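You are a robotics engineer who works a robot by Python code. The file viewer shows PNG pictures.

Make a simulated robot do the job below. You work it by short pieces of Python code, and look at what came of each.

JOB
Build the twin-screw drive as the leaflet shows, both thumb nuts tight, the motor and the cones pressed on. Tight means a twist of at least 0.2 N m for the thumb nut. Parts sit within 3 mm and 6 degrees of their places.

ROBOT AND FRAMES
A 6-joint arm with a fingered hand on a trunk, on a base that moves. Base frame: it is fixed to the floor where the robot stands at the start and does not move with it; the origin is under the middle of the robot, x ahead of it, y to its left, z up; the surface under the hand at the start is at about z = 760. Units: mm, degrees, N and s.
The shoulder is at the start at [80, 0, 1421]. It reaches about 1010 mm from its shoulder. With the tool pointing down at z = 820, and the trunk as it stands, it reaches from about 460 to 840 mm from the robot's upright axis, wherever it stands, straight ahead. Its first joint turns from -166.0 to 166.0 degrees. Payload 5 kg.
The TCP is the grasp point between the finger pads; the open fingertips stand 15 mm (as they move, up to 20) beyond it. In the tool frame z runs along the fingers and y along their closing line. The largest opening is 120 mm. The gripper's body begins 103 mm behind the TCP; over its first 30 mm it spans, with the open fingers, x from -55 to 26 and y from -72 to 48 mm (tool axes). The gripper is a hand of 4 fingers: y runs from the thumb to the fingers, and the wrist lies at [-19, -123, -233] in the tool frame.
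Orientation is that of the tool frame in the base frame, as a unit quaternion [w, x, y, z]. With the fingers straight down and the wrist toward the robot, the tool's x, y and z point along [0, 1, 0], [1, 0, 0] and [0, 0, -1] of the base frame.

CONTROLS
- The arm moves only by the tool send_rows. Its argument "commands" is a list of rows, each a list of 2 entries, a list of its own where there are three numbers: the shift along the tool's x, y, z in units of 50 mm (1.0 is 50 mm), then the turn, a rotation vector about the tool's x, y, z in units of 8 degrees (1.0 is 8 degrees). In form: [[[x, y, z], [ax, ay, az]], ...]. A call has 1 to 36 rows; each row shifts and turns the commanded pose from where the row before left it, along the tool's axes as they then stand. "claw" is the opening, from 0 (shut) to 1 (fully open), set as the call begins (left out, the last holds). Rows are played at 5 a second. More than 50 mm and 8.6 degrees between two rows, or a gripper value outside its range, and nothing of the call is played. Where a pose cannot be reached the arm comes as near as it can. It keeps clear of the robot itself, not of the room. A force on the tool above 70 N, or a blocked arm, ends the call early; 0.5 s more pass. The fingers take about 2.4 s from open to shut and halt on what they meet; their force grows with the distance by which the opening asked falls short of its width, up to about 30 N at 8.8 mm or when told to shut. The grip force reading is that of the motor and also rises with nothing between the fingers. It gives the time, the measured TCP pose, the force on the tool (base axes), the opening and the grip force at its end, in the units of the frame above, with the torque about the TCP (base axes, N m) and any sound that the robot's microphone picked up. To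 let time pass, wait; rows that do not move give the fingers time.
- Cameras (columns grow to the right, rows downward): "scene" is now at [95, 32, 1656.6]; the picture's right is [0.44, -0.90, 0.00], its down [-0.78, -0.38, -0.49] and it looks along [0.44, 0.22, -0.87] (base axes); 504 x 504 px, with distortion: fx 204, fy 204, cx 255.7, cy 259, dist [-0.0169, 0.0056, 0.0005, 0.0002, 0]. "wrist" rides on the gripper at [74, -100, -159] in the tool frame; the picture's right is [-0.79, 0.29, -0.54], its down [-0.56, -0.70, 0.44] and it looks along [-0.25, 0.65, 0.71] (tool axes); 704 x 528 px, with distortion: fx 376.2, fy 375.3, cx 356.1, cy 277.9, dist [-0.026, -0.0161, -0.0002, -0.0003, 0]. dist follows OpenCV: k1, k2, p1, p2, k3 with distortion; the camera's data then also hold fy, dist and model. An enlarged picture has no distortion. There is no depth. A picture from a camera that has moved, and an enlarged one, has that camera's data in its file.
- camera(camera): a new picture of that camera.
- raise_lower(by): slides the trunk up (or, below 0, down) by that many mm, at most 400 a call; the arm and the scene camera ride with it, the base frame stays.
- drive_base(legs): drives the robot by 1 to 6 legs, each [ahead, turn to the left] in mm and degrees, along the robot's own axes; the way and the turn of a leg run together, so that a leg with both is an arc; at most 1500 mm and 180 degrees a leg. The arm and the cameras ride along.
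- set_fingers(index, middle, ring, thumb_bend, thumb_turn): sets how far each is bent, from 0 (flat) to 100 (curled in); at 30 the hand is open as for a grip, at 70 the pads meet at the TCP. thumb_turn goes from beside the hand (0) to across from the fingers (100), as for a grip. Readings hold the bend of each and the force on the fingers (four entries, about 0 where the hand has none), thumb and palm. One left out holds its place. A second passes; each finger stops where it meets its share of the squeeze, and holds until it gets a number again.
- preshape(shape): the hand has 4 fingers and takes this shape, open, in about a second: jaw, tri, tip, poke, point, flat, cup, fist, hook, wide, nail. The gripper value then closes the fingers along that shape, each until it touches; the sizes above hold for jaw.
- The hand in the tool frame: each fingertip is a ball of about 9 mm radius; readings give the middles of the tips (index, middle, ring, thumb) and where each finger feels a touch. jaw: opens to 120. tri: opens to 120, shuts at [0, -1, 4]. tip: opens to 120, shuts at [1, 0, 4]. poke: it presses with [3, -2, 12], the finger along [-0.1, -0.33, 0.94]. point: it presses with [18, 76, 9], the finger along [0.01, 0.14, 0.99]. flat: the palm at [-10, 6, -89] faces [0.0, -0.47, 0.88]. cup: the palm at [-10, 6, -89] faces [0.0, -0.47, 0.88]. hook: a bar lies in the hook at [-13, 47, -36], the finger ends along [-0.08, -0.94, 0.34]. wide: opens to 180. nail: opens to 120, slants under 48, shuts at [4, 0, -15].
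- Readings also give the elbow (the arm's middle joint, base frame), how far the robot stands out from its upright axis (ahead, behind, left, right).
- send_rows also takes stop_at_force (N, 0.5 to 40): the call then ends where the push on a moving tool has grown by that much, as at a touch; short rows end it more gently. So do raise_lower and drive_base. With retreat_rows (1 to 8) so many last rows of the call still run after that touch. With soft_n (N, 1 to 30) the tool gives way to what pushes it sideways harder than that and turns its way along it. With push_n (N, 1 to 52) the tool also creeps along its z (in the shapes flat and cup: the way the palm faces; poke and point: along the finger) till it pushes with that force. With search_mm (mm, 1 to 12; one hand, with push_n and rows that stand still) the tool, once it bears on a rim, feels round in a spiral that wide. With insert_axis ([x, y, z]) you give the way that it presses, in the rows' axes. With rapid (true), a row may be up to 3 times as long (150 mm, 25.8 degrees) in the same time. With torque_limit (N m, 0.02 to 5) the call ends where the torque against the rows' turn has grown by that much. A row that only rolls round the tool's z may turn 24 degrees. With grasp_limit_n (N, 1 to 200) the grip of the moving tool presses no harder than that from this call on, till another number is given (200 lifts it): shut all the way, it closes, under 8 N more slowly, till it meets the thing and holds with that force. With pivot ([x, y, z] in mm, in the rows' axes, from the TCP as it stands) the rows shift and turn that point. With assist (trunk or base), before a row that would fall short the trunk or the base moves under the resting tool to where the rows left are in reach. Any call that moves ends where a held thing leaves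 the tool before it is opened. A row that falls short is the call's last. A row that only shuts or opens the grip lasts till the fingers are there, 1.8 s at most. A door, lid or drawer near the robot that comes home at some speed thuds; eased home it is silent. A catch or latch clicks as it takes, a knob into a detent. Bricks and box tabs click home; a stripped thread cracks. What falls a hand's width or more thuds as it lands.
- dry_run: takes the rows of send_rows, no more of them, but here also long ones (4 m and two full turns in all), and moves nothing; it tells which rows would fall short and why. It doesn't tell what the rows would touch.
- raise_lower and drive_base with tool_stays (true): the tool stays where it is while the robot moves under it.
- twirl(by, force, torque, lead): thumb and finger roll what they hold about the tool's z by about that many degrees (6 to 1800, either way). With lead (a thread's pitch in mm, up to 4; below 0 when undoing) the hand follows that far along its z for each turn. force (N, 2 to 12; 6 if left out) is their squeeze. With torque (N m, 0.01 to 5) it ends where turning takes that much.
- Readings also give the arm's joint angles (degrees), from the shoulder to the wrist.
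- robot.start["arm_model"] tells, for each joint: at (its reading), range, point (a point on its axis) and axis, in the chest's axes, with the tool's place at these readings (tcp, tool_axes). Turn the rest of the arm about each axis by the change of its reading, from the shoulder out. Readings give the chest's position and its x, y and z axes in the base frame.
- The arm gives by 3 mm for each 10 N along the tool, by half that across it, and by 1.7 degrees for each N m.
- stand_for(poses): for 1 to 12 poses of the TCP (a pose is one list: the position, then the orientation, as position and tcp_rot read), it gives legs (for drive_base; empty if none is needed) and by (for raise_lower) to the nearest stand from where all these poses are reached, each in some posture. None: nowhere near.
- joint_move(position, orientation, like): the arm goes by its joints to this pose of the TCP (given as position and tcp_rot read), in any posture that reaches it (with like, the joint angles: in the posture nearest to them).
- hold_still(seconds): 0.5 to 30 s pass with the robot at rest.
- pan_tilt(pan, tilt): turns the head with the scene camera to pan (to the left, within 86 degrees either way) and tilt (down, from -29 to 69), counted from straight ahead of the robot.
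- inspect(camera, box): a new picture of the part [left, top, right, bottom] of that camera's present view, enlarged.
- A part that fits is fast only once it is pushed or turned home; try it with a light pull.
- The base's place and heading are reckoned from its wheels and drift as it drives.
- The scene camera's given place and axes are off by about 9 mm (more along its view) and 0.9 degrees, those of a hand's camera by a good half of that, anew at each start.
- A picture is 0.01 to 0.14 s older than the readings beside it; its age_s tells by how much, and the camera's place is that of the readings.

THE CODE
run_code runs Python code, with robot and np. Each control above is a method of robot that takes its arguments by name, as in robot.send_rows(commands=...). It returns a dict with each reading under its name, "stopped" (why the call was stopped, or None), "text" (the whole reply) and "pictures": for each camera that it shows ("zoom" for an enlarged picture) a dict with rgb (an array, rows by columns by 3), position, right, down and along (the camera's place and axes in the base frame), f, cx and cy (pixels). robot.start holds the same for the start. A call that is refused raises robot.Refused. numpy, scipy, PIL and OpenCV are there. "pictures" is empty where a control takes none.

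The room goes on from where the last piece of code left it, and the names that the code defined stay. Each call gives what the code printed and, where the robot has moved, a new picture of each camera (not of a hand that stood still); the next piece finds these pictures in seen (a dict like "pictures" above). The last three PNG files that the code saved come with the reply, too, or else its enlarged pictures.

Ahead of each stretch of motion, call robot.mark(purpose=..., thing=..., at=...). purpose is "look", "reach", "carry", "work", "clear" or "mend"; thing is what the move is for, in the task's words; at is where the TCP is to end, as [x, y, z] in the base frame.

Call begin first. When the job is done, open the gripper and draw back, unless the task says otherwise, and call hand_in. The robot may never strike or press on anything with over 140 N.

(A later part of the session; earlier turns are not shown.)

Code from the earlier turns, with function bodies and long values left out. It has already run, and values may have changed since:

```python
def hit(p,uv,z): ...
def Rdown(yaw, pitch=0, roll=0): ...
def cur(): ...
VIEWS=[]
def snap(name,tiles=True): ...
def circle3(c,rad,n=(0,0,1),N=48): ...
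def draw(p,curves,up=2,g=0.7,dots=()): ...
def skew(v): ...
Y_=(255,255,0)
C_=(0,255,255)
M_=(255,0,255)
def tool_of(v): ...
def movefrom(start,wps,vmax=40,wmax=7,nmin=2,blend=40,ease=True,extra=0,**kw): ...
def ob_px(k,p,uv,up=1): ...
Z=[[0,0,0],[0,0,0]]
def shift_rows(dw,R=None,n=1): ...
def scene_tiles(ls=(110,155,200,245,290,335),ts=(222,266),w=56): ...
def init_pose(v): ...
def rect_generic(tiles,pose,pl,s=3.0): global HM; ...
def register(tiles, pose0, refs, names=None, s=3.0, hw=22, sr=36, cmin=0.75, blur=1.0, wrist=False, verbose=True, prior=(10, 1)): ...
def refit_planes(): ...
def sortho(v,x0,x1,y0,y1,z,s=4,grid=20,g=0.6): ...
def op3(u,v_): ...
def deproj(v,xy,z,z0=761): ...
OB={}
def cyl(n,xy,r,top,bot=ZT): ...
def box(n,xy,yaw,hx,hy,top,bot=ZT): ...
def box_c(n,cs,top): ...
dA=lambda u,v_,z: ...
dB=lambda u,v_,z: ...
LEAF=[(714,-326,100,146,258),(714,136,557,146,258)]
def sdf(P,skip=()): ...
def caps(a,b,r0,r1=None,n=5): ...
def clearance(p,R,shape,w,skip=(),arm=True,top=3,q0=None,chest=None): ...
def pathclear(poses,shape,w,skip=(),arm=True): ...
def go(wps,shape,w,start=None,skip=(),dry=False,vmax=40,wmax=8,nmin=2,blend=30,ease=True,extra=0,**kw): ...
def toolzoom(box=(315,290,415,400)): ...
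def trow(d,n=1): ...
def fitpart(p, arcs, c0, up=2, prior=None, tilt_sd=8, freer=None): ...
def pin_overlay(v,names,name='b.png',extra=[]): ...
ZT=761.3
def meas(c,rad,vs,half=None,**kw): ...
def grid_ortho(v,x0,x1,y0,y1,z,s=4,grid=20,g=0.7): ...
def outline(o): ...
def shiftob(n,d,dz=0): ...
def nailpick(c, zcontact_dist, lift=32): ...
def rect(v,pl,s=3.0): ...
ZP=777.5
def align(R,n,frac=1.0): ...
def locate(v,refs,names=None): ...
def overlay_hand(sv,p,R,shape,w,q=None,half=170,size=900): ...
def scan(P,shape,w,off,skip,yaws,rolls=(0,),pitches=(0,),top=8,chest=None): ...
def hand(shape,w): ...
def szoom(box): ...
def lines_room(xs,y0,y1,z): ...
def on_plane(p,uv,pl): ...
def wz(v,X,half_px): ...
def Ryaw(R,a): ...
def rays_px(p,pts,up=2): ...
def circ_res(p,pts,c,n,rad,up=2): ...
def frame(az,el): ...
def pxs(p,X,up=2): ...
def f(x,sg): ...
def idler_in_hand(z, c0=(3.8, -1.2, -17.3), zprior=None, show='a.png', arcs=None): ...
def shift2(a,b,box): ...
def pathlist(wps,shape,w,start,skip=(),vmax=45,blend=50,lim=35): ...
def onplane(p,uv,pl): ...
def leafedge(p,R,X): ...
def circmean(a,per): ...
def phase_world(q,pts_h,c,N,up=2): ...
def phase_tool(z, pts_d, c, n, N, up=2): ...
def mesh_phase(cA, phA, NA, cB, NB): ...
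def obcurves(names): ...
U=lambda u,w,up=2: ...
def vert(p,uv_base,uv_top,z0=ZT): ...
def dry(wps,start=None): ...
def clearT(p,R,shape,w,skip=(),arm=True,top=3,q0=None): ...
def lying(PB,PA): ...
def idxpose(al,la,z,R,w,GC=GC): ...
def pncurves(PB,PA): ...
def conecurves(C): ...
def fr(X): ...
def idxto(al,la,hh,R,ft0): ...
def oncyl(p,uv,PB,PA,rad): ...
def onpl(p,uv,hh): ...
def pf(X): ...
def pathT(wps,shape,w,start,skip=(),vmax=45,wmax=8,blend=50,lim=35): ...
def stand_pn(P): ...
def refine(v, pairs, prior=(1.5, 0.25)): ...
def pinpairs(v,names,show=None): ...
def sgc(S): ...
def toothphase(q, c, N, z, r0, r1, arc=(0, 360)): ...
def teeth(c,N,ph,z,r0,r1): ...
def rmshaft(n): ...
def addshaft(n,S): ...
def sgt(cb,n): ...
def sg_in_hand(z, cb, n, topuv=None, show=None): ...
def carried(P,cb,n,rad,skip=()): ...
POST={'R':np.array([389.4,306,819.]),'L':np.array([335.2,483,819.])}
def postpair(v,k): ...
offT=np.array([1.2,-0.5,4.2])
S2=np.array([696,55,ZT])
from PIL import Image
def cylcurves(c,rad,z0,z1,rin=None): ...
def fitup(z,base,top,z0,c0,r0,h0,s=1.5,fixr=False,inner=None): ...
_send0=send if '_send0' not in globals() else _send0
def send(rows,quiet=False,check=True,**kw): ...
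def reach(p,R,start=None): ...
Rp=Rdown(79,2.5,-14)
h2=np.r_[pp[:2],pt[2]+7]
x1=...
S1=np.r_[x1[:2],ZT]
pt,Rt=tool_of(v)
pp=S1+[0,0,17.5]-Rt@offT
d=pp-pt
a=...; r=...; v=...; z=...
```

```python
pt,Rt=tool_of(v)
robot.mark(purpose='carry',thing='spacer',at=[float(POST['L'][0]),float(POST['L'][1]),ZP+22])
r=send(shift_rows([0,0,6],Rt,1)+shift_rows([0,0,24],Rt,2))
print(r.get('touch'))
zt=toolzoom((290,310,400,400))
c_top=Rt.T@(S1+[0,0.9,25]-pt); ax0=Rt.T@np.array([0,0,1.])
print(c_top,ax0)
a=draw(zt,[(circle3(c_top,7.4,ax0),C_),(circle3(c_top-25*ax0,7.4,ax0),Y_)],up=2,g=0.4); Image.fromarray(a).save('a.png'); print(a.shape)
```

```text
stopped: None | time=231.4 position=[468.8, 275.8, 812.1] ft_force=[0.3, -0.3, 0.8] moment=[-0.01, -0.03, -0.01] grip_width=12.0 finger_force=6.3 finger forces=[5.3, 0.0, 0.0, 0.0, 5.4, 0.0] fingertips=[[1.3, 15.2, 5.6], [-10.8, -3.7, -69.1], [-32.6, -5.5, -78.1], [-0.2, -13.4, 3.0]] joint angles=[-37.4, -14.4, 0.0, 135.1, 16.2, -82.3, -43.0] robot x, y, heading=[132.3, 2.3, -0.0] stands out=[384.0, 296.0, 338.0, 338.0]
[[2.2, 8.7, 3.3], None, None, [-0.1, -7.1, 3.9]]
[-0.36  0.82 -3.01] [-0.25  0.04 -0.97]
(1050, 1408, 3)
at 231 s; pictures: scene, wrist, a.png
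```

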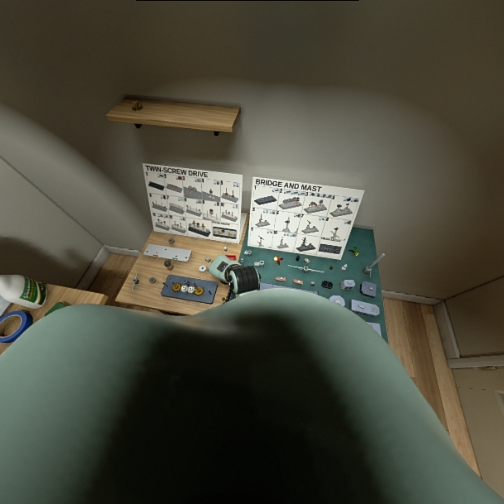

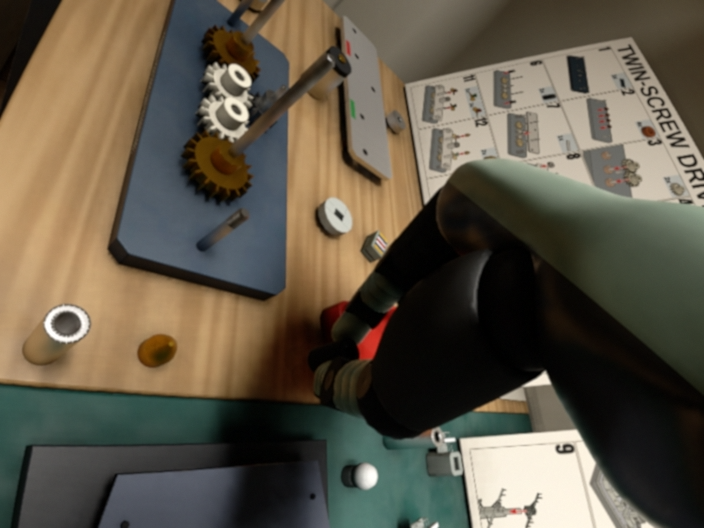

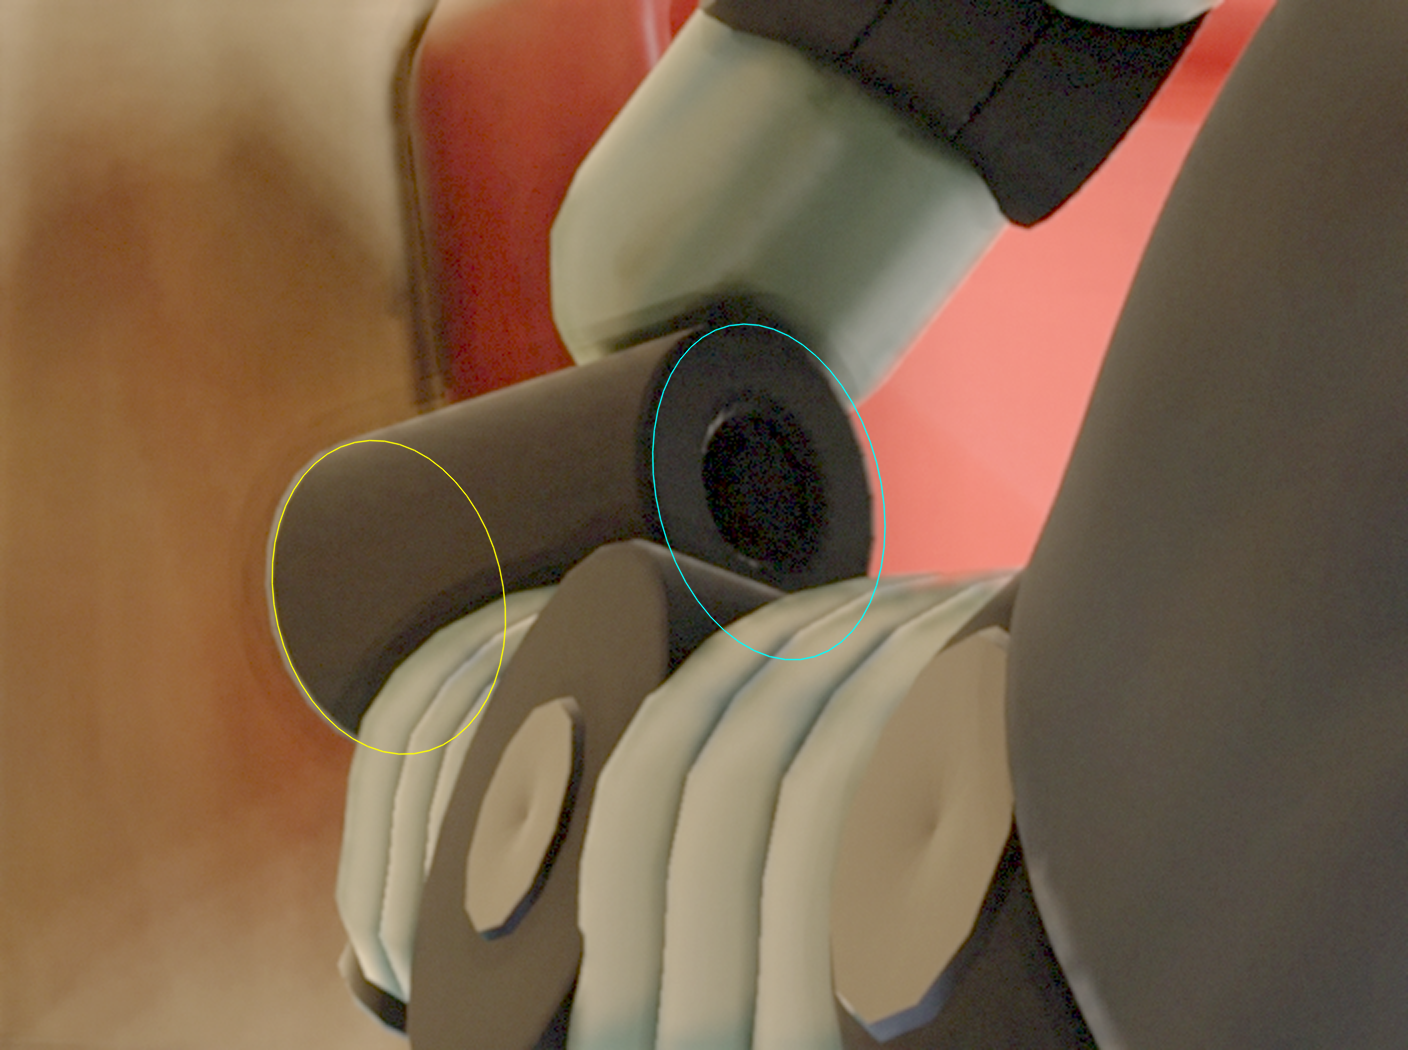

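```python
cbS=c_top-25.2*ax0; axS=ax0.copy()
from scipy.spatial.transform import Rotation as Ro
def Rz(a): return Ro.from_euler('z',a,degrees=True).as_matrix()
Rq=Rz(-42)@Rt
pq=POST['L']+[0,0,3]-Rq@cbS
print(pq,POST['L'])
st=(pt+[0,0,30],Rt)
wps=[(np.array([462,320,870.]),Rz(-5)@Rt),(np.array([420,420,905.]),Rz(-25)@Rt),(np.r_[pq[:2]+[4,4],885],Rq),(pq+[0,0,12],Rq),(pq,Rq)]
poses=pathT(wps,'tip',12,st,skip=('spacer1',),lim=25)
print(carried(poses,cbS,axS,7.5,skip=('spacer1',)))
```

```text
[335.03 482.36 843.46] [335.35 483.1  818.3 ]
7 [369. 462. 892.] [('shL', 6.5, 15), ('postL', 69.5, 15)] q=[ -85.   12.  121.  -36. -105.   18.] err=0
10 [335. 482. 843.] [('postL', 15.2, 15), ('shL', 19.8, 49)] q=[ -90.   13.  111.  -40. -103.   32.] err=0
rows 10 max dq 12.0
[(25.3, 'tray'), (29.1, 'tray'), (47.6, 'tray'), (70.0, 'postR'), (57.6, 'shR'), (61.8, 'shR'), (40.2, 'shL'), (20.3, 'shL'), (35.1, 'shL'), (17.1, 'postL'), (5.3, 'postL')]
at 231 s; pictures: none, as the robot has not moved
```

```python
wps=[(np.array([462,330,868.]),Rz(-5)@Rt),(np.array([415,455,900.]),Rz(-28)@Rt),(np.r_[pq[:2]+[6,10],885],Rq),(pq+[0,0,12],Rq),(pq,Rq)]
poses=pathT(wps,'tip',12,st,skip=('spacer1',),lim=25,blend=40)
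cl=carried(poses,cbS,axS,7.5,skip=('spacer1',)); print(cl)
mn=min(clearT(p,R,'tip',12,skip=('spacer1','postL'))[0][0][1] for p,R in poses); print(mn)
if mn>14:
    r=movefrom(st,wps,vmax=45,wmax=8,blend=40)
    v=snap('s1_over'); locate(v,[6,7,9,13,20,24,27]); print(tool_of(v)[0],pq)
    z=wz(v,POST['L']+[0,0,0],60)
    pt,Rt=tool_of(v)
    cb=pt+Rt@cbS; ax=Rt@axS
    a=draw(z,[(circle3(cb,7.4,ax),Y_),(circle3(cb+24.5*ax,7.4,ax),C_),(circle3(POST['L'],2),M_),(circle3(np.r_[POST['L'][:2],ZP],3),M_)],up=2,g=0.45); Image.fromarray(a).save('a.png'); print(cb,ax)
```

```text
7 [376. 475. 892.] [('shL', 17.7, 16), ('postL', 67.3, 15)] q=[ -84.   14.  119.  -35. -104.   18.] err=0
10 [335. 482. 843.] [('postL', 15.2, 15), ('shL', 19.8, 49)] q=[ -90.   13.  111.  -40. -103.   32.] err=0
rows 10 max dq 12.0
[(25.3, 'tray'), (27.8, 'tray'), (44.2, 'tray'), (68.7, 'tray'), (63.2, 'shR'), (67.5, 'pns'), (50.5, 'shL'), (34.8, 'shL'), (40.4, 'shL'), (17.2, 'postL'), (5.3, 'postL')]
17.7
stopped: None | time=233.8 position=[334.8, 482.8, 842.6] ft_force=[0.4, 0.1, -0.4] moment=[0.01, 0.0, 0.01] grip_width=12.0 finger_force=6.2 finger forces=[5.3, 0.1, 0.0, 0.0, 5.3, 0.0] fingertips=[[1.3, 15.2, 5.6], [-10.8, -3.7, -69.1], [-32.6, -5.5, -78.1], [-0.2, -13.4, 3.0]] joint angles=[-90.2, 12.7, 0.0, 111.0, -39.4, -103.4, 31.6] robot x, y, heading=[132.3, 2.3, -0.0] stands out=[296.0, 296.0, 548.0, 338.0]
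reg n 241 inl 234 med 0.03 [ 0.42 -1.99  0.3   0.17  0.11 -0.01]
[334.54 481.58 843.  ] [335.03 482.36 843.46]
[334.78 482.3  820.84] [0. 0. 1.]
at 234 s; pictures: scene, wrist, a.png
```

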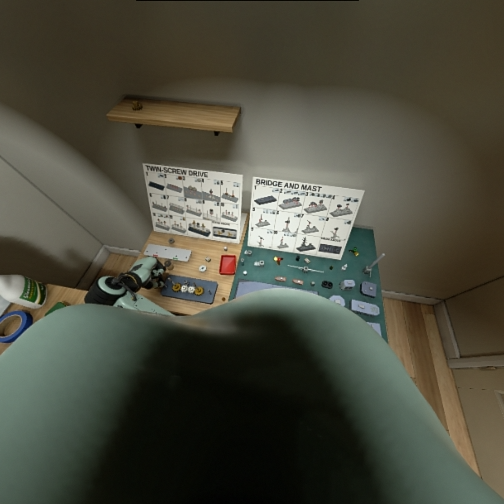

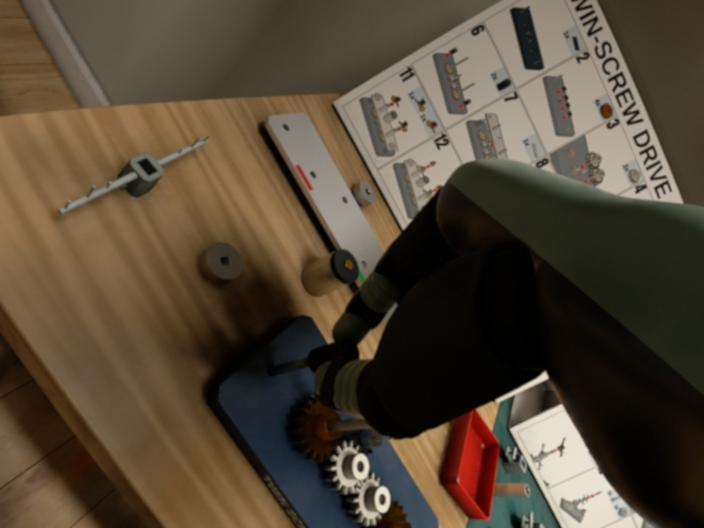

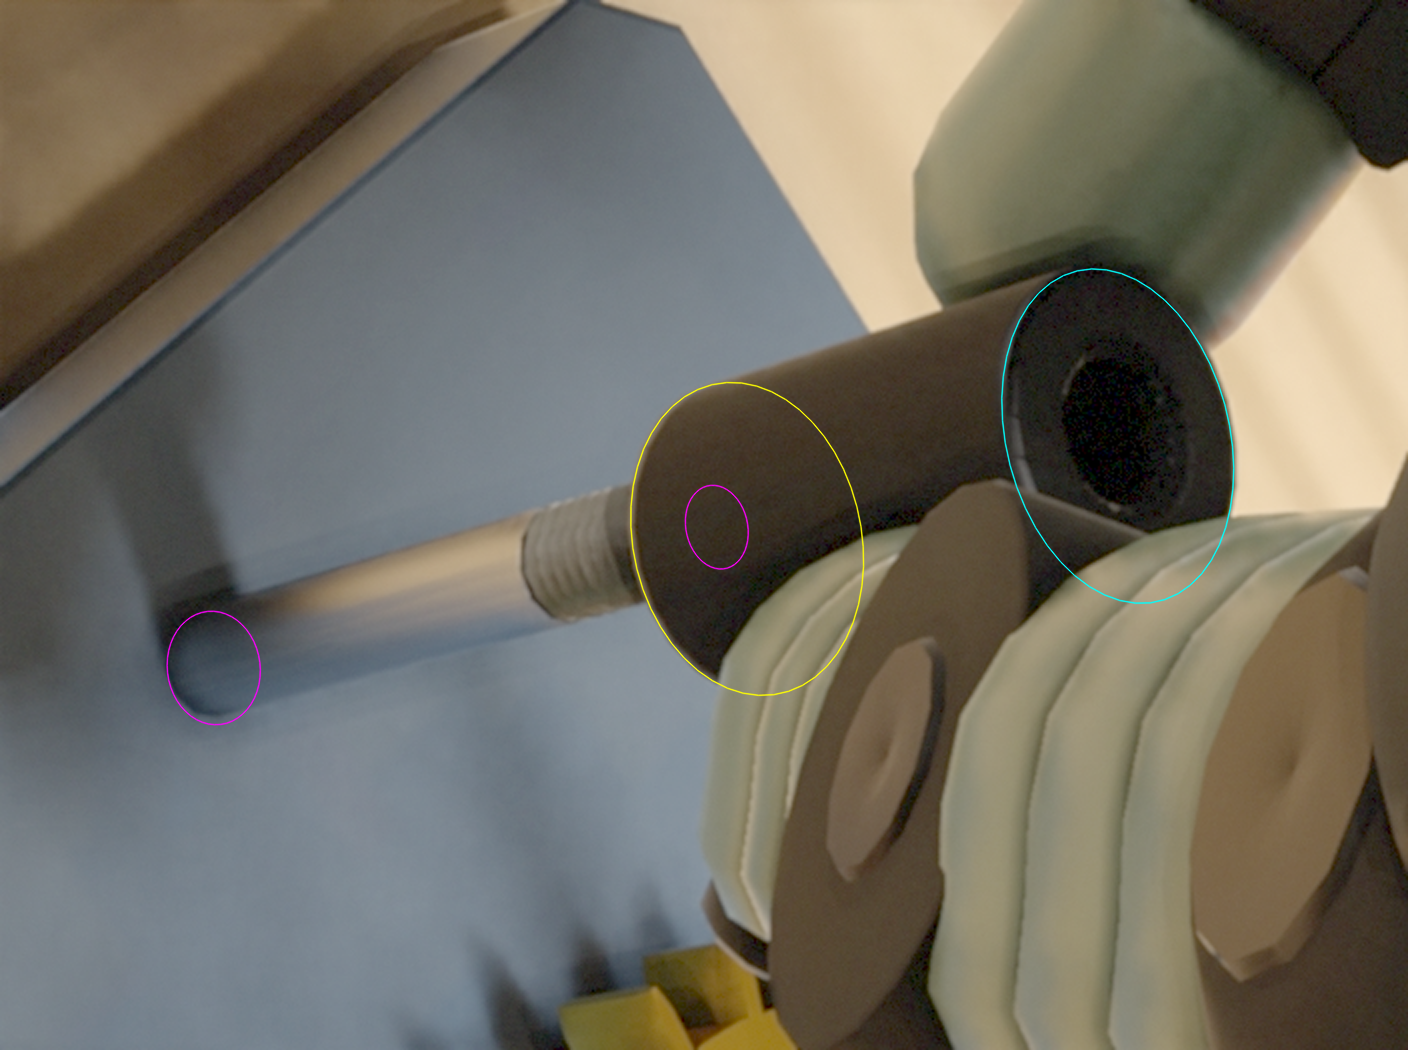

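```python
pb=hit(z,U(212,659),ZP); print(pb)
tgt=np.r_[pb[:2],0]
d=np.r_[tgt[:2]-cb[:2],0]; print(d)
dz=cb[2]-ZP
rows=shift_rows(d+[0,0,-0.5],Rt,1)+shift_rows([0,0,-6],Rt,2)+shift_rows([0,0,-(dz-6.5-3)],Rt,7)+shift_rows([0,0,-4],Rt,3)
r=send(rows,stop_at_force=3.5)
print(r.get('touch'))
v=snap('s1_in'); locate(v,[6,7,9,13,20,24,27]); pt,Rt=tool_of(v); cb=pt+Rt@cbS; ax=Rt@axS; print(pt,cb)
z=wz(v,np.r_[POST['L'][:2],ZP+18],60)
a=draw(z,[(circle3(np.r_[pb[:2],ZP],7.4),Y_),(circle3(np.r_[pb[:2],ZP+24.5],7.4),C_),(circle3(np.r_[pb[:2],818.3],2),M_)],up=2,g=0.45); Image.fromarray(a).save('a.png')
```

```text
[335.42 483.54 777.5 ]
[0.64 1.24 0.  ]
stopped: None | time=236.7 position=[335.7, 483.6, 800.2] ft_force=[-0.2, -0.7, -1.0] moment=[0.02, -0.01, -0.02] grip_width=12.1 finger_force=6.3 finger forces=[4.5, 0.0, 0.0, 0.1, 5.0, 0.0] fingertips=[[1.3, 15.2, 5.6], [-10.8, -3.7, -69.1], [-32.6, -5.5, -78.1], [2.1, -13.8, 2.9]] joint angles=[-90.0, 10.4, 0.0, 106.3, -38.5, -97.7, 36.0] robot x, y, heading=[132.3, 2.3, -0.0] stands out=[296.0, 296.0, 549.0, 338.0]
[[0.2, 8.2, 4.9], None, None, [2.6, -6.4, 2.6]]
reg n 277 inl 268 med 0.02 [ 0.87 -1.73 -0.74  0.21 -0.04 -0.06]
[335.82 482.37 800.04] [336.   483.09 777.87]
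at 237 s; pictures: scene, wrist, a.png
```

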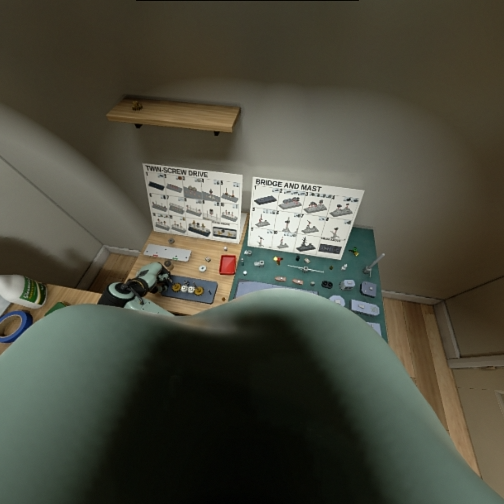

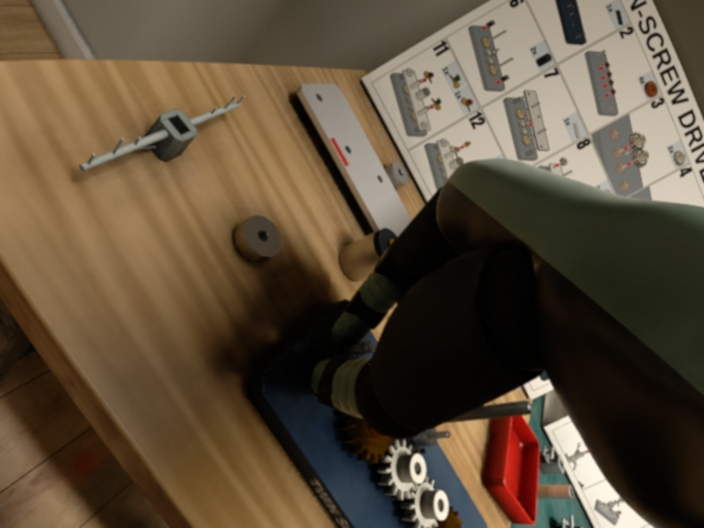

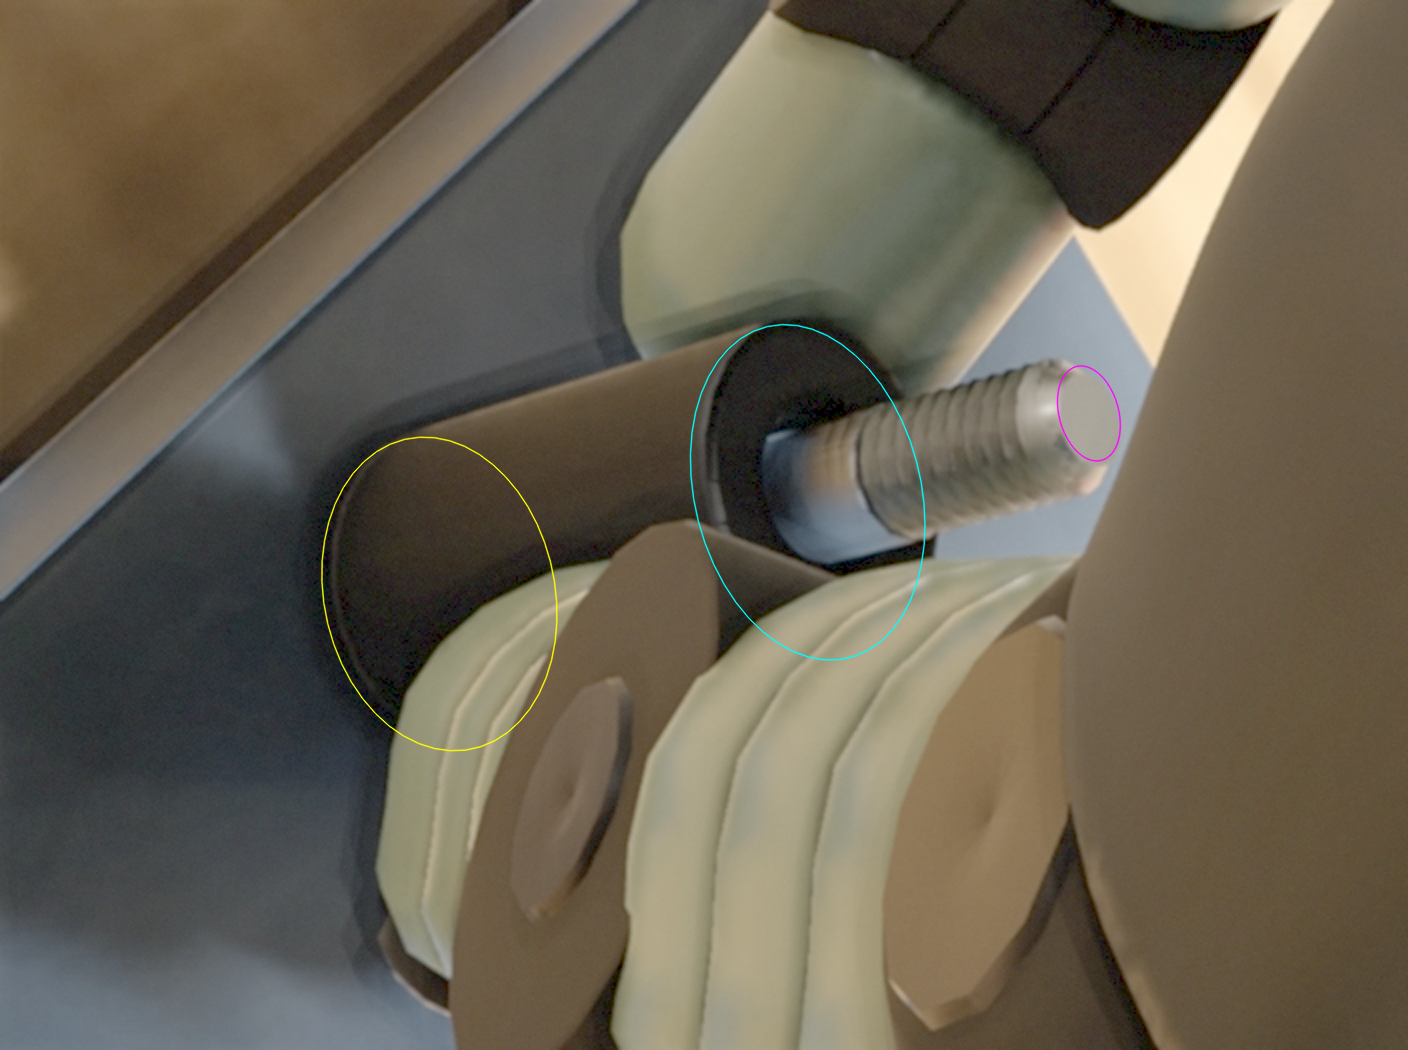

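```python
POST['L']=np.array([pb[0],pb[1],818.3])
OB['postL']=('c',POST['L'][:2].copy(),3,818.3,760.7)
OB['spacer1']=('c',POST['L'][:2].copy(),7.4,ZP+25.3,760.7)
OB['spacer2']=('c',S2[:2].copy(),7.4,ZT+25.3,760.7)
scan(np.r_[S2[:2],ZT+17.5],'tip',26,offT,('spacer2',),range(-40,91,10),rolls=(-10,-5,0,5),top=10)
for yaw in (15,20,25,30):
  for roll in (0,-5):
    R=Rdown(yaw,2.5,roll); p=np.r_[POST['R'][:2],ZP+17.5]-R@offT
    print(yaw,roll,clearT(p,R,'tip',24,skip=('postR',)),reach(p,R)[:70])
```

```text
yaw,pitch,roll (-20, 0, -10) [('leaf0', 10.2, 0), ('yard2', 10.2, 17), ('flag2', 13.1, 0)] q=[-17.   5. 112. -28. -90.  27.] err=0
yaw,pitch,roll (-20, 0, -5) [('yard2', 9.5, 18), ('leaf0', 10.2, 0), ('flag2', 13.0, 0)] q=[-14.   3. 114. -23. -87.  28.] err=0
yaw,pitch,roll (-30, 0, -10) [('flag2', 9.2, 0), ('leaf0', 12.5, 0), ('yard2', 13.5, 17)] q=[-19.   7. 109. -33. -95.  36.] err=0
yaw,pitch,roll (-30, 0, -5) [('flag2', 9.2, 0), ('leaf0', 12.5, 0), ('yard2', 12.6, 18)] q=[-17.   5. 111. -29. -92.  38.] err=0
yaw,pitch,roll (-30, 0, 0) [('flag2', 9.2, 0), ('yard2', 11.5, 18), ('leaf0', 12.5, 0)] q=[-15.   3. 114. -25. -89.  39.] err=0
yaw,pitch,roll (-30, 0, 5) [('flag2', 9.2, 0), ('yard2', 10.4, 18), ('leaf0', 12.5, 0)] q=[-12.   1. 116. -21. -85.  40.] err=0
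yaw,pitch,roll (50, 0, -5) [('leaf0', 9.0, 0), ('flag2', 9.1, 15), ('yard2h', 9.5, 18)] q=[  6.   7. 109.  27. -90. -51.] err=0
yaw,pitch,roll (50, 0, 0) [('leaf0', 8.9, 0), ('flag2', 9.0, 15), ('yard2h', 9.4, 18)] q=[  7.   9. 106.  30. -93. -49.] err=0
yaw,pitch,roll (-20, 0, 0) [('yard2', 8.7, 18), ('leaf0', 10.2, 0), ('flag2', 13.0, 0)] q=[-12.   2. 115. -19. -85.  28.] err=0
yaw,pitch,roll (50, 0, -10) [('yard2', 8.6, 18), ('leaf0', 9.0, 0), ('flag2', 9.2, 15)] q=[  4.   5. 112.  24. -86. -52.] err=0
Traceback (most recent call last):
  File "code204", line 10, in <module>
    print(yaw,roll,clearT(p,R,'tip',24,skip=('postR',)),reach(p,R)[:70])
                                                        ~~~~~^^^^^
  File "code197", line 16, in reach
    p0,R0=start if start is not None else cur()
                                          ~~~^^
  File "code13", line 6, in cur
    r=ST['r']; return np.array(r['position'],float),Rq(r['tcp_rot'])
                                                    ~~^^^^^^^^^^^^^^
TypeError: 'numpy.ndarray' object is not callable
at 237 s; pictures: none, as the robot has not moved
```

```python
Rpl=Rq.copy()
def Rq(q): return Ro.from_quat([q[1],q[2],q[3],q[0]]).as_matrix()
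import types,dis,builtins
def gl(code):
    s={i.argval for i in dis.get_instructions(code) if i.opname=='LOAD_GLOBAL'}
    for k in code.co_consts:
        if isinstance(k,types.CodeType): s|=gl(k)
    return s
USED={}
for n,f in list(globals().items()):
    if isinstance(f,types.FunctionType) and f.__code__.co_filename.startswith('code'):
        for g in gl(f.__code__):
            if not hasattr(builtins,g): USED.setdefault(g,[]).append(n)
print({k:(type(globals().get(k)).__name__) for k in sorted(USED)})
for k in ('Rz','Ro','reach','C1','S1','Rp','Rt','pt','v','z','d','a','b','c','w','s'): print(k,USED.get(k))
```

```text
{'CAL': 'dict', 'CB': 'ndarray', 'CH': 'tuple', 'C_': 'tuple', 'GC': 'ndarray', 'HM': 'ndarray', 'Image': 'module', 'JA': 'ndarray', 'JP': 'ndarray', 'JQ': 'ndarray', 'JR': 'ndarray', 'LEAF': 'list', 'M_': 'tuple', 'OB': 'dict', 'PA': 'ndarray', 'PAIRS': 'dict', 'PB': 'ndarray', 'PCT0': 'ndarray', 'PIN': 'dict', 'PLANES': 'dict', 'POSE_OLD': 'list', 'POST': 'dict', 'RCT0': 'ndarray', 'Rdown': 'function', 'Ro': 'type', 'Rot': 'type', 'Rq': 'function', 'SIDE': 'tuple', 'SIL': 'list', 'SP': 'tuple', 'ST': 'dict', 'SV': 'list', 'Slerp': 'type', 'T0R': 'ndarray', 'T0p': 'ndarray', 'TABLE': 'tuple', 'TH': 'float64', 'UPP': 'ndarray', 'VIEWS': 'list', 'WALL': 'int', 'Y_': 'tuple', 'Z': 'list', 'ZP': 'float', 'ZT': 'float', '_send0': 'function', 'act': 'list', 'box': 'function', 'brief': 'function', 'bright': 'function', 'build_tracks': 'function', 'camR': 'function', 'caps': 'function', 'circle3': 'function', 'circmean': 'function', 'clearT': 'function', 'clearance': 'function', 'cur': 'function', 'cv2': 'module', 'cyl': 'function', 'deproj': 'function', 'dis': 'module', 'draw': 'function', 'ea': 'ndarray', 'edges_on': 'function', 'el': 'ndarray', 'ex':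 'function', 'feats': 'function', 'fitcircle': 'function', 'fitpart': 'function', 'fitplane': 'function', 'fk': 'function', 'gaussian_filter': 'function', 'gl': 'function', 'grab_tiles': 'function', 'h': 'function', 'hand': 'function', 'hand0': 'function', 'hit': 'function', 'hits': 'function', 'ik': 'function', 'init_pose': 'function', 'least_squares': 'function', 'map_coordinates': 'function', 'match': 'function', 'mkplane': 'function', 'montage': 'function', 'np': 'module', 'op': 'function', 'op3': 'function', 'ortho': 'function', 'outline': 'function', 'pairm': 'function', 'pathclear': 'function', 'pl': 'dict', 'plan': 'function', 'proj': 'function', 'ray': 'function', 'rays_px': 'function', 'rect': 'function', 'rect_generic': 'function', 'rect_raw': 'function', 'register': 'function', 'robot': 'Robot', 'room': 'function', 'rows_from': 'function', 'sdf': 'function', 'send': 'function', 'setpose': 'function', 'sgt': 'function', 'sift': 'SIFT', 'silres': 'function', 'skew': 'function', 'sortho': 'function', 'tool_of': 'function', 'toolcam': 'function', 'toolpose_cam': 'function', 'tri2': 'function', 'trirays': 'function', 'trow': 'function', 'types': 'module', 'unroom': 'function', 'vcam': 'function', 'vcrop': 'function', 'virt': 'function', 'wrist_tiles': 'function', 'wz': 'function'}
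Rz None
Ro ['Rq', 'Rz']
reach None
C1 None
S1 None
Rp None
Rt None
pt None
v None
z None
d None
a None
b None
c None
w None
s None
at 237 s; pictures: none, as the robot has not moved
```

```python
for yaw in (15,20,25,30):
  for roll in (0,-5):
    R=Rdown(yaw,2.5,roll); p=np.r_[POST['R'][:2],ZP+17.5]-R@offT
    print(yaw,roll,clearT(p,R,'tip',24,skip=('postR',)),reach(p,R)[:70])
Rp=Rdown(50,2.5,-3); pp=S2+[0,0,17.5]-Rp@offT; hover=pp+[0,0,28]
print(clearT(pp,Rp,'tip',24,skip=('spacer2',)),reach(pp,Rp))
pt,Rt=tool_of(VIEWS[-1])
pup=pt+[0,0,36]
wps=[(np.r_[pt[:2]+[6,10],875],Rt),(np.array([420,462,895.]),Rdown(42,2.5,-12)),(np.array([560,250,875.]),Rdown(48,2.5,-6)),(np.r_[pp[:2]+[-8,8],850],Rp),(hover,Rp)]
poses=pathT(wps,'tip',24,(pup,Rt),lim=25,blend=40)
```

```text
15 0 ([('base', 7.3, 15), ('shRg', 20.7, 15), ('table', 23.6, 15)], 'q=[-78. -13. 132. -35. -97.  51.] err=0') every row is in reach
15 -5 ([('base', 7.4, 15), ('shR', 17.7, 61), ('shRg', 20.7, 15)], 'q=[ -79.  -11.  130.  -38. -101.   49.] err=0') every row is in reach
20 0 ([('base', 7.3, 15), ('shRg', 21.4, 0), ('table', 23.6, 15)], 'q=[-76. -15. 133. -32. -93.  47.] err=0') every row is in reach
20 -5 ([('base', 7.4, 15), ('shR', 16.6, 61), ('shRg', 21.3, 0)], 'q=[-78. -12. 132. -36. -98.  45.] err=0') every row is in reach
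25 0 ([('base', 7.3, 15), ('shRg', 19.7, 0), ('shR', 23.3, 61)], 'q=[-74. -16. 134. -29. -90.  42.] err=0') every row is in reach
25 -5 ([('base', 7.4, 15), ('shR', 15.7, 61), ('shRg', 19.6, 0)], 'q=[-77. -14. 133. -33. -94.  40.] err=0') every row is in reach
30 0 ([('base', 7.3, 15), ('shRg', 17.9, 0), ('shR', 22.5, 61)], 'q=[-72. -17. 135. -25. -87.  36.] err=0') every row is in reach
30 -5 ([('base', 7.4, 15), ('shR', 14.9, 61), ('shRg', 17.8, 0)], 'q=[-75. -15. 134. -30. -91.  35.] err=0') every row is in reach
([('table', 7.4, 15), ('yard2h', 8.6, 18), ('flag2', 8.9, 15)], 'q=[  7.   7. 108.  31. -89. -52.] err=0') every row is in reach
0 [336. 482. 836.] [('postL', 13.5, 15), ('shL', 15.5, 49)] q=[ -90.   12.  110.  -39. -102.   32.] err=0
1 [338. 487. 852.] [('postL', 23.4, 15), ('shL', 29.3, 49)] q=[ -90.   14.  111.  -39. -104.   30.] err=0
2 [352. 488. 877.] [('shL', 23.3, 15), ('postL', 44.7, 15)] q=[ -88.   16.  114.  -39. -106.   26.] err=0
3 [390. 473. 887.] [('shL', 17.3, 17), ('postL', 67.8, 15)] q=[ -82.   14.  118.  -34. -104.   20.] err=0
17 [697.  55. 811.] [('spacer2', 14.5, 15), ('yard2', 24.1, 15)] q=[  7.   8. 112.  31. -93. -49.] err=0
rows 17 max dq 9.0
at 237 s; pictures: scene, wrist
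```

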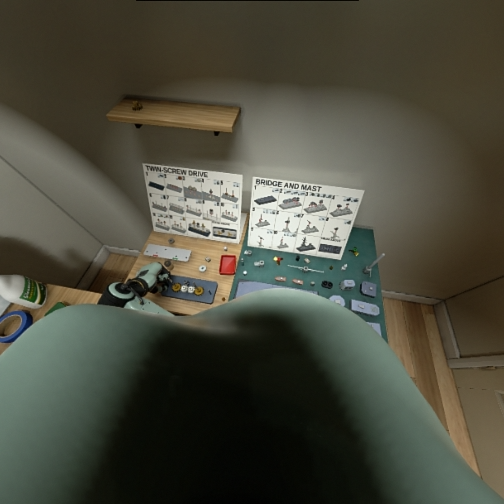

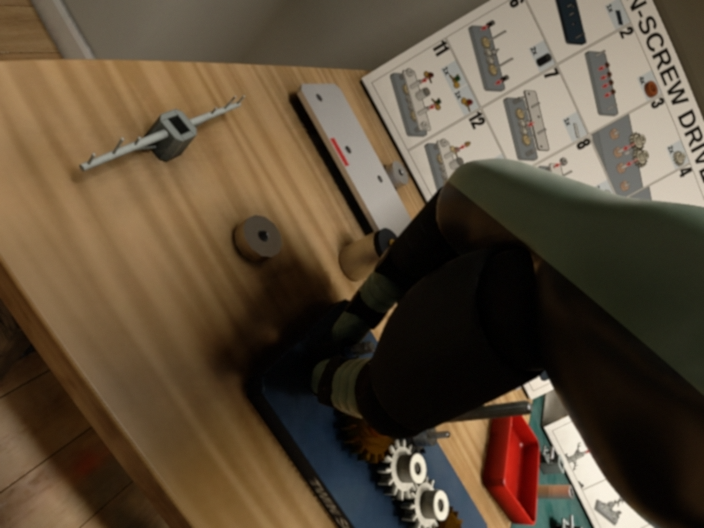

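```python
mn=[clearT(pt+[0,0,dz],Rt,'tip',25,skip=('postL','spacer1'))[0][:2] for dz in (0,10,20,30)]; print(mn)
robot.mark(purpose='clear',thing='spacer',at=[float(x) for x in pup])
r=send([Z,Z]+shift_rows([0,0,8],Rt,1)+shift_rows([0,0,28],Rt,2),claw=25/120)
if r['stopped'] is None and r['grip_width']>18:
    robot.mark(purpose='reach',thing='second spacer',at=[float(x) for x in pp])
    movefrom((pup,Rt),wps,vmax=45,wmax=8,blend=40)
    v=snap('s2_hover')
    try: locate(v,[1,2,5,16,17,28,29],names=('leaf2','green'))
    except Exception as e:
        print('ERR',e); init_pose(v)
    print(tool_of(v)[0],hover)
    z=wz(v,S2+[0,0,14],45)
    a=draw(z,cylcurves(S2,7.4,ZT,ZT+24.6),up=1,g=0.4); Image.fromarray(a).resize((1056,788),Image.LANCZOS).save('a.png')
```

```text
[[('base', 8.3, 15), ('shL', 11.9, 48)], [('shL', 11.9, 48), ('shLg', 16.1, 15)], [('shL', 12.0, 48), ('shLg', 22.9, 15)], [('shL', 13.0, 49), ('shLg', 31.0, 15)]]
stopped: None | time=239.2 position=[336.1, 483.1, 835.5] ft_force=[-0.5, 0.2, 0.2] moment=[-0.01, -0.02, 0.01] grip_width=24.0 finger_force=0.1 finger forces=[0.0, 0.0, 0.0, 0.0, 0.1, 0.0] fingertips=[[0.7, 21.4, 5.5], [-11.8, -3.9, -56.3], [-33.0, -9.5, -64.9], [0.2, -22.0, 4.1]] joint angles=[-89.9, 12.3, 0.0, 110.3, -39.1, -102.2, 32.3] robot x, y, heading=[132.3, 2.3, -0.0] stands out=[296.0, 296.0, 548.0, 338.0]
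stopped: None | time=243.1 position=[694.8, 52.8, 810.2] ft_force=[0.1, 0.2, -0.1] moment=[0.05, 0.0, -0.03] grip_width=24.0 finger_force=0.1 finger forces=[0.1, 0.0, 0.0, 0.1, 0.0, 0.0] fingertips=[[0.7, 21.4, 5.5], [-11.8, -3.9, -56.3], [-33.0, -9.5, -64.9], [0.2, -22.0, 4.1]] joint angles=[7.8, 7.9, 0.0, 111.7, 31.3, -92.9, -49.4] robot x, y, heading=[132.3, 2.3, -0.0] stands out=[628.0, 296.0, 338.0, 338.0]
reg n 90 inl 89 med 0.04 [ 0.52  0.59 -0.08 -0.02 -0.07 -0.06]
[694.65  54.27 810.1 ] [696.95  54.61 811.07]
at 243 s; pictures: scene, wrist, a.png
```

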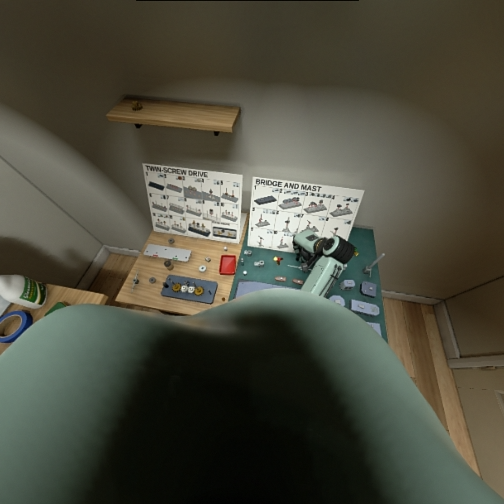

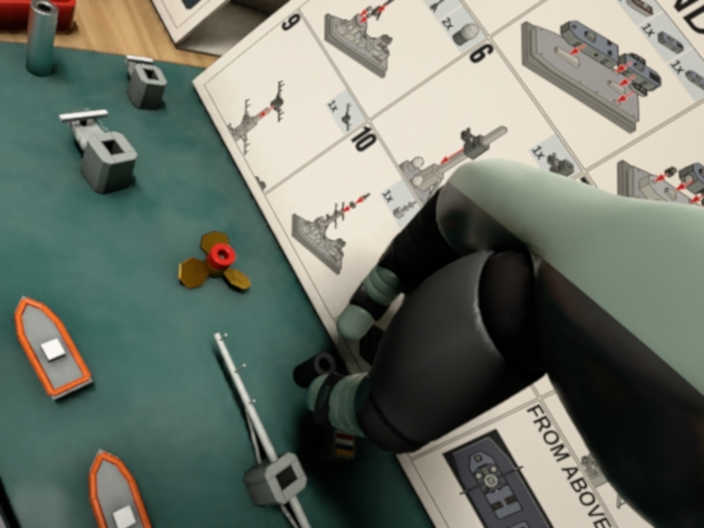

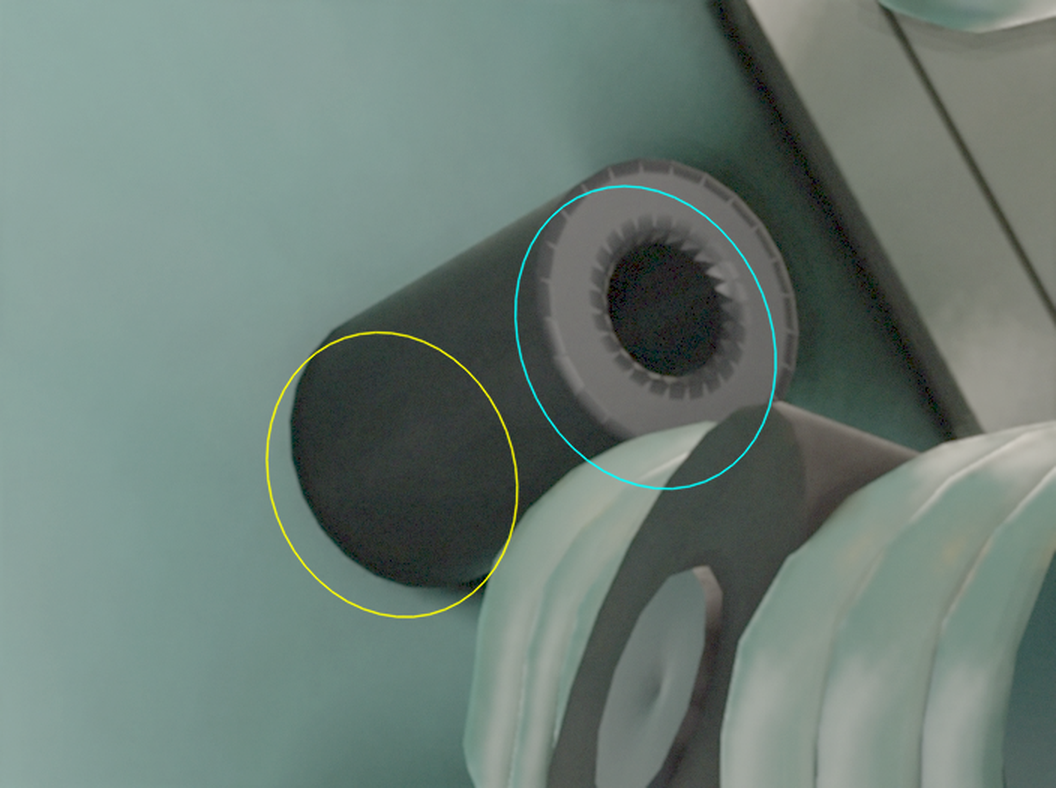

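```python
x2=fitup(z,[(332,332),(303,370),(290,420),(297,475),(320,525),(360,567),(420,587)],[(580,183),(640,159),(705,172),(760,217),(794,292),(798,335),(790,385),(612,432),(570,395),(542,335),(535,280),(545,228)],ZT+0.3,S2,7.4,24.4)
S2=np.r_[x2[:2],ZT]; OB['spacer2']=('c',S2[:2].copy(),7.4,ZT+25.3,760.7)
e1=hit(z,(712/1.5,5/1.5),ZT); e2=hit(z,(945/1.5,435/1.5),ZT); print(e1,e2,LEAF)
u=(e2-e1)[:2]; u/=np.linalg.norm(u); nrm=np.array([-u[1],u[0]]); print('gap axis to leaflet foot',(e1[:2]-S2[:2])@nrm)
pt,Rt=tool_of(v); pp=S2+[0,0,17.5]-Rt@offT
print(clearT(pp,Rt,'tip',24,skip=('spacer2',),top=5))
PR=np.array([651.6,127.5,ZT])
zp=wz(v,PR+[0,0,10],60)
a=draw(zp,cylcurves(PR,7,ZT,ZT+21),up=2,g=0.6); Image.fromarray(a).save('a.png')
```

```text
centre [697.71  56.11] r 7.54 h 24.28 rms 0.078
[724.4   77.56 761.3 ] [732.1   50.82 761.3 ] [(713, -332, 100, 153, 266), (713, 132, 557, 153, 266)]
gap axis to leaflet foot 31.582547184274976
([('table', 7.3, 15), ('leaf0', 8.6, 0), ('flag2', 8.6, 15), ('yard2h', 10.0, 18), ('yard2', 10.6, 18)], 'q=[  7.   7. 108.  31. -89. -52.] err=0')
at 243 s; pictures: a.png
```

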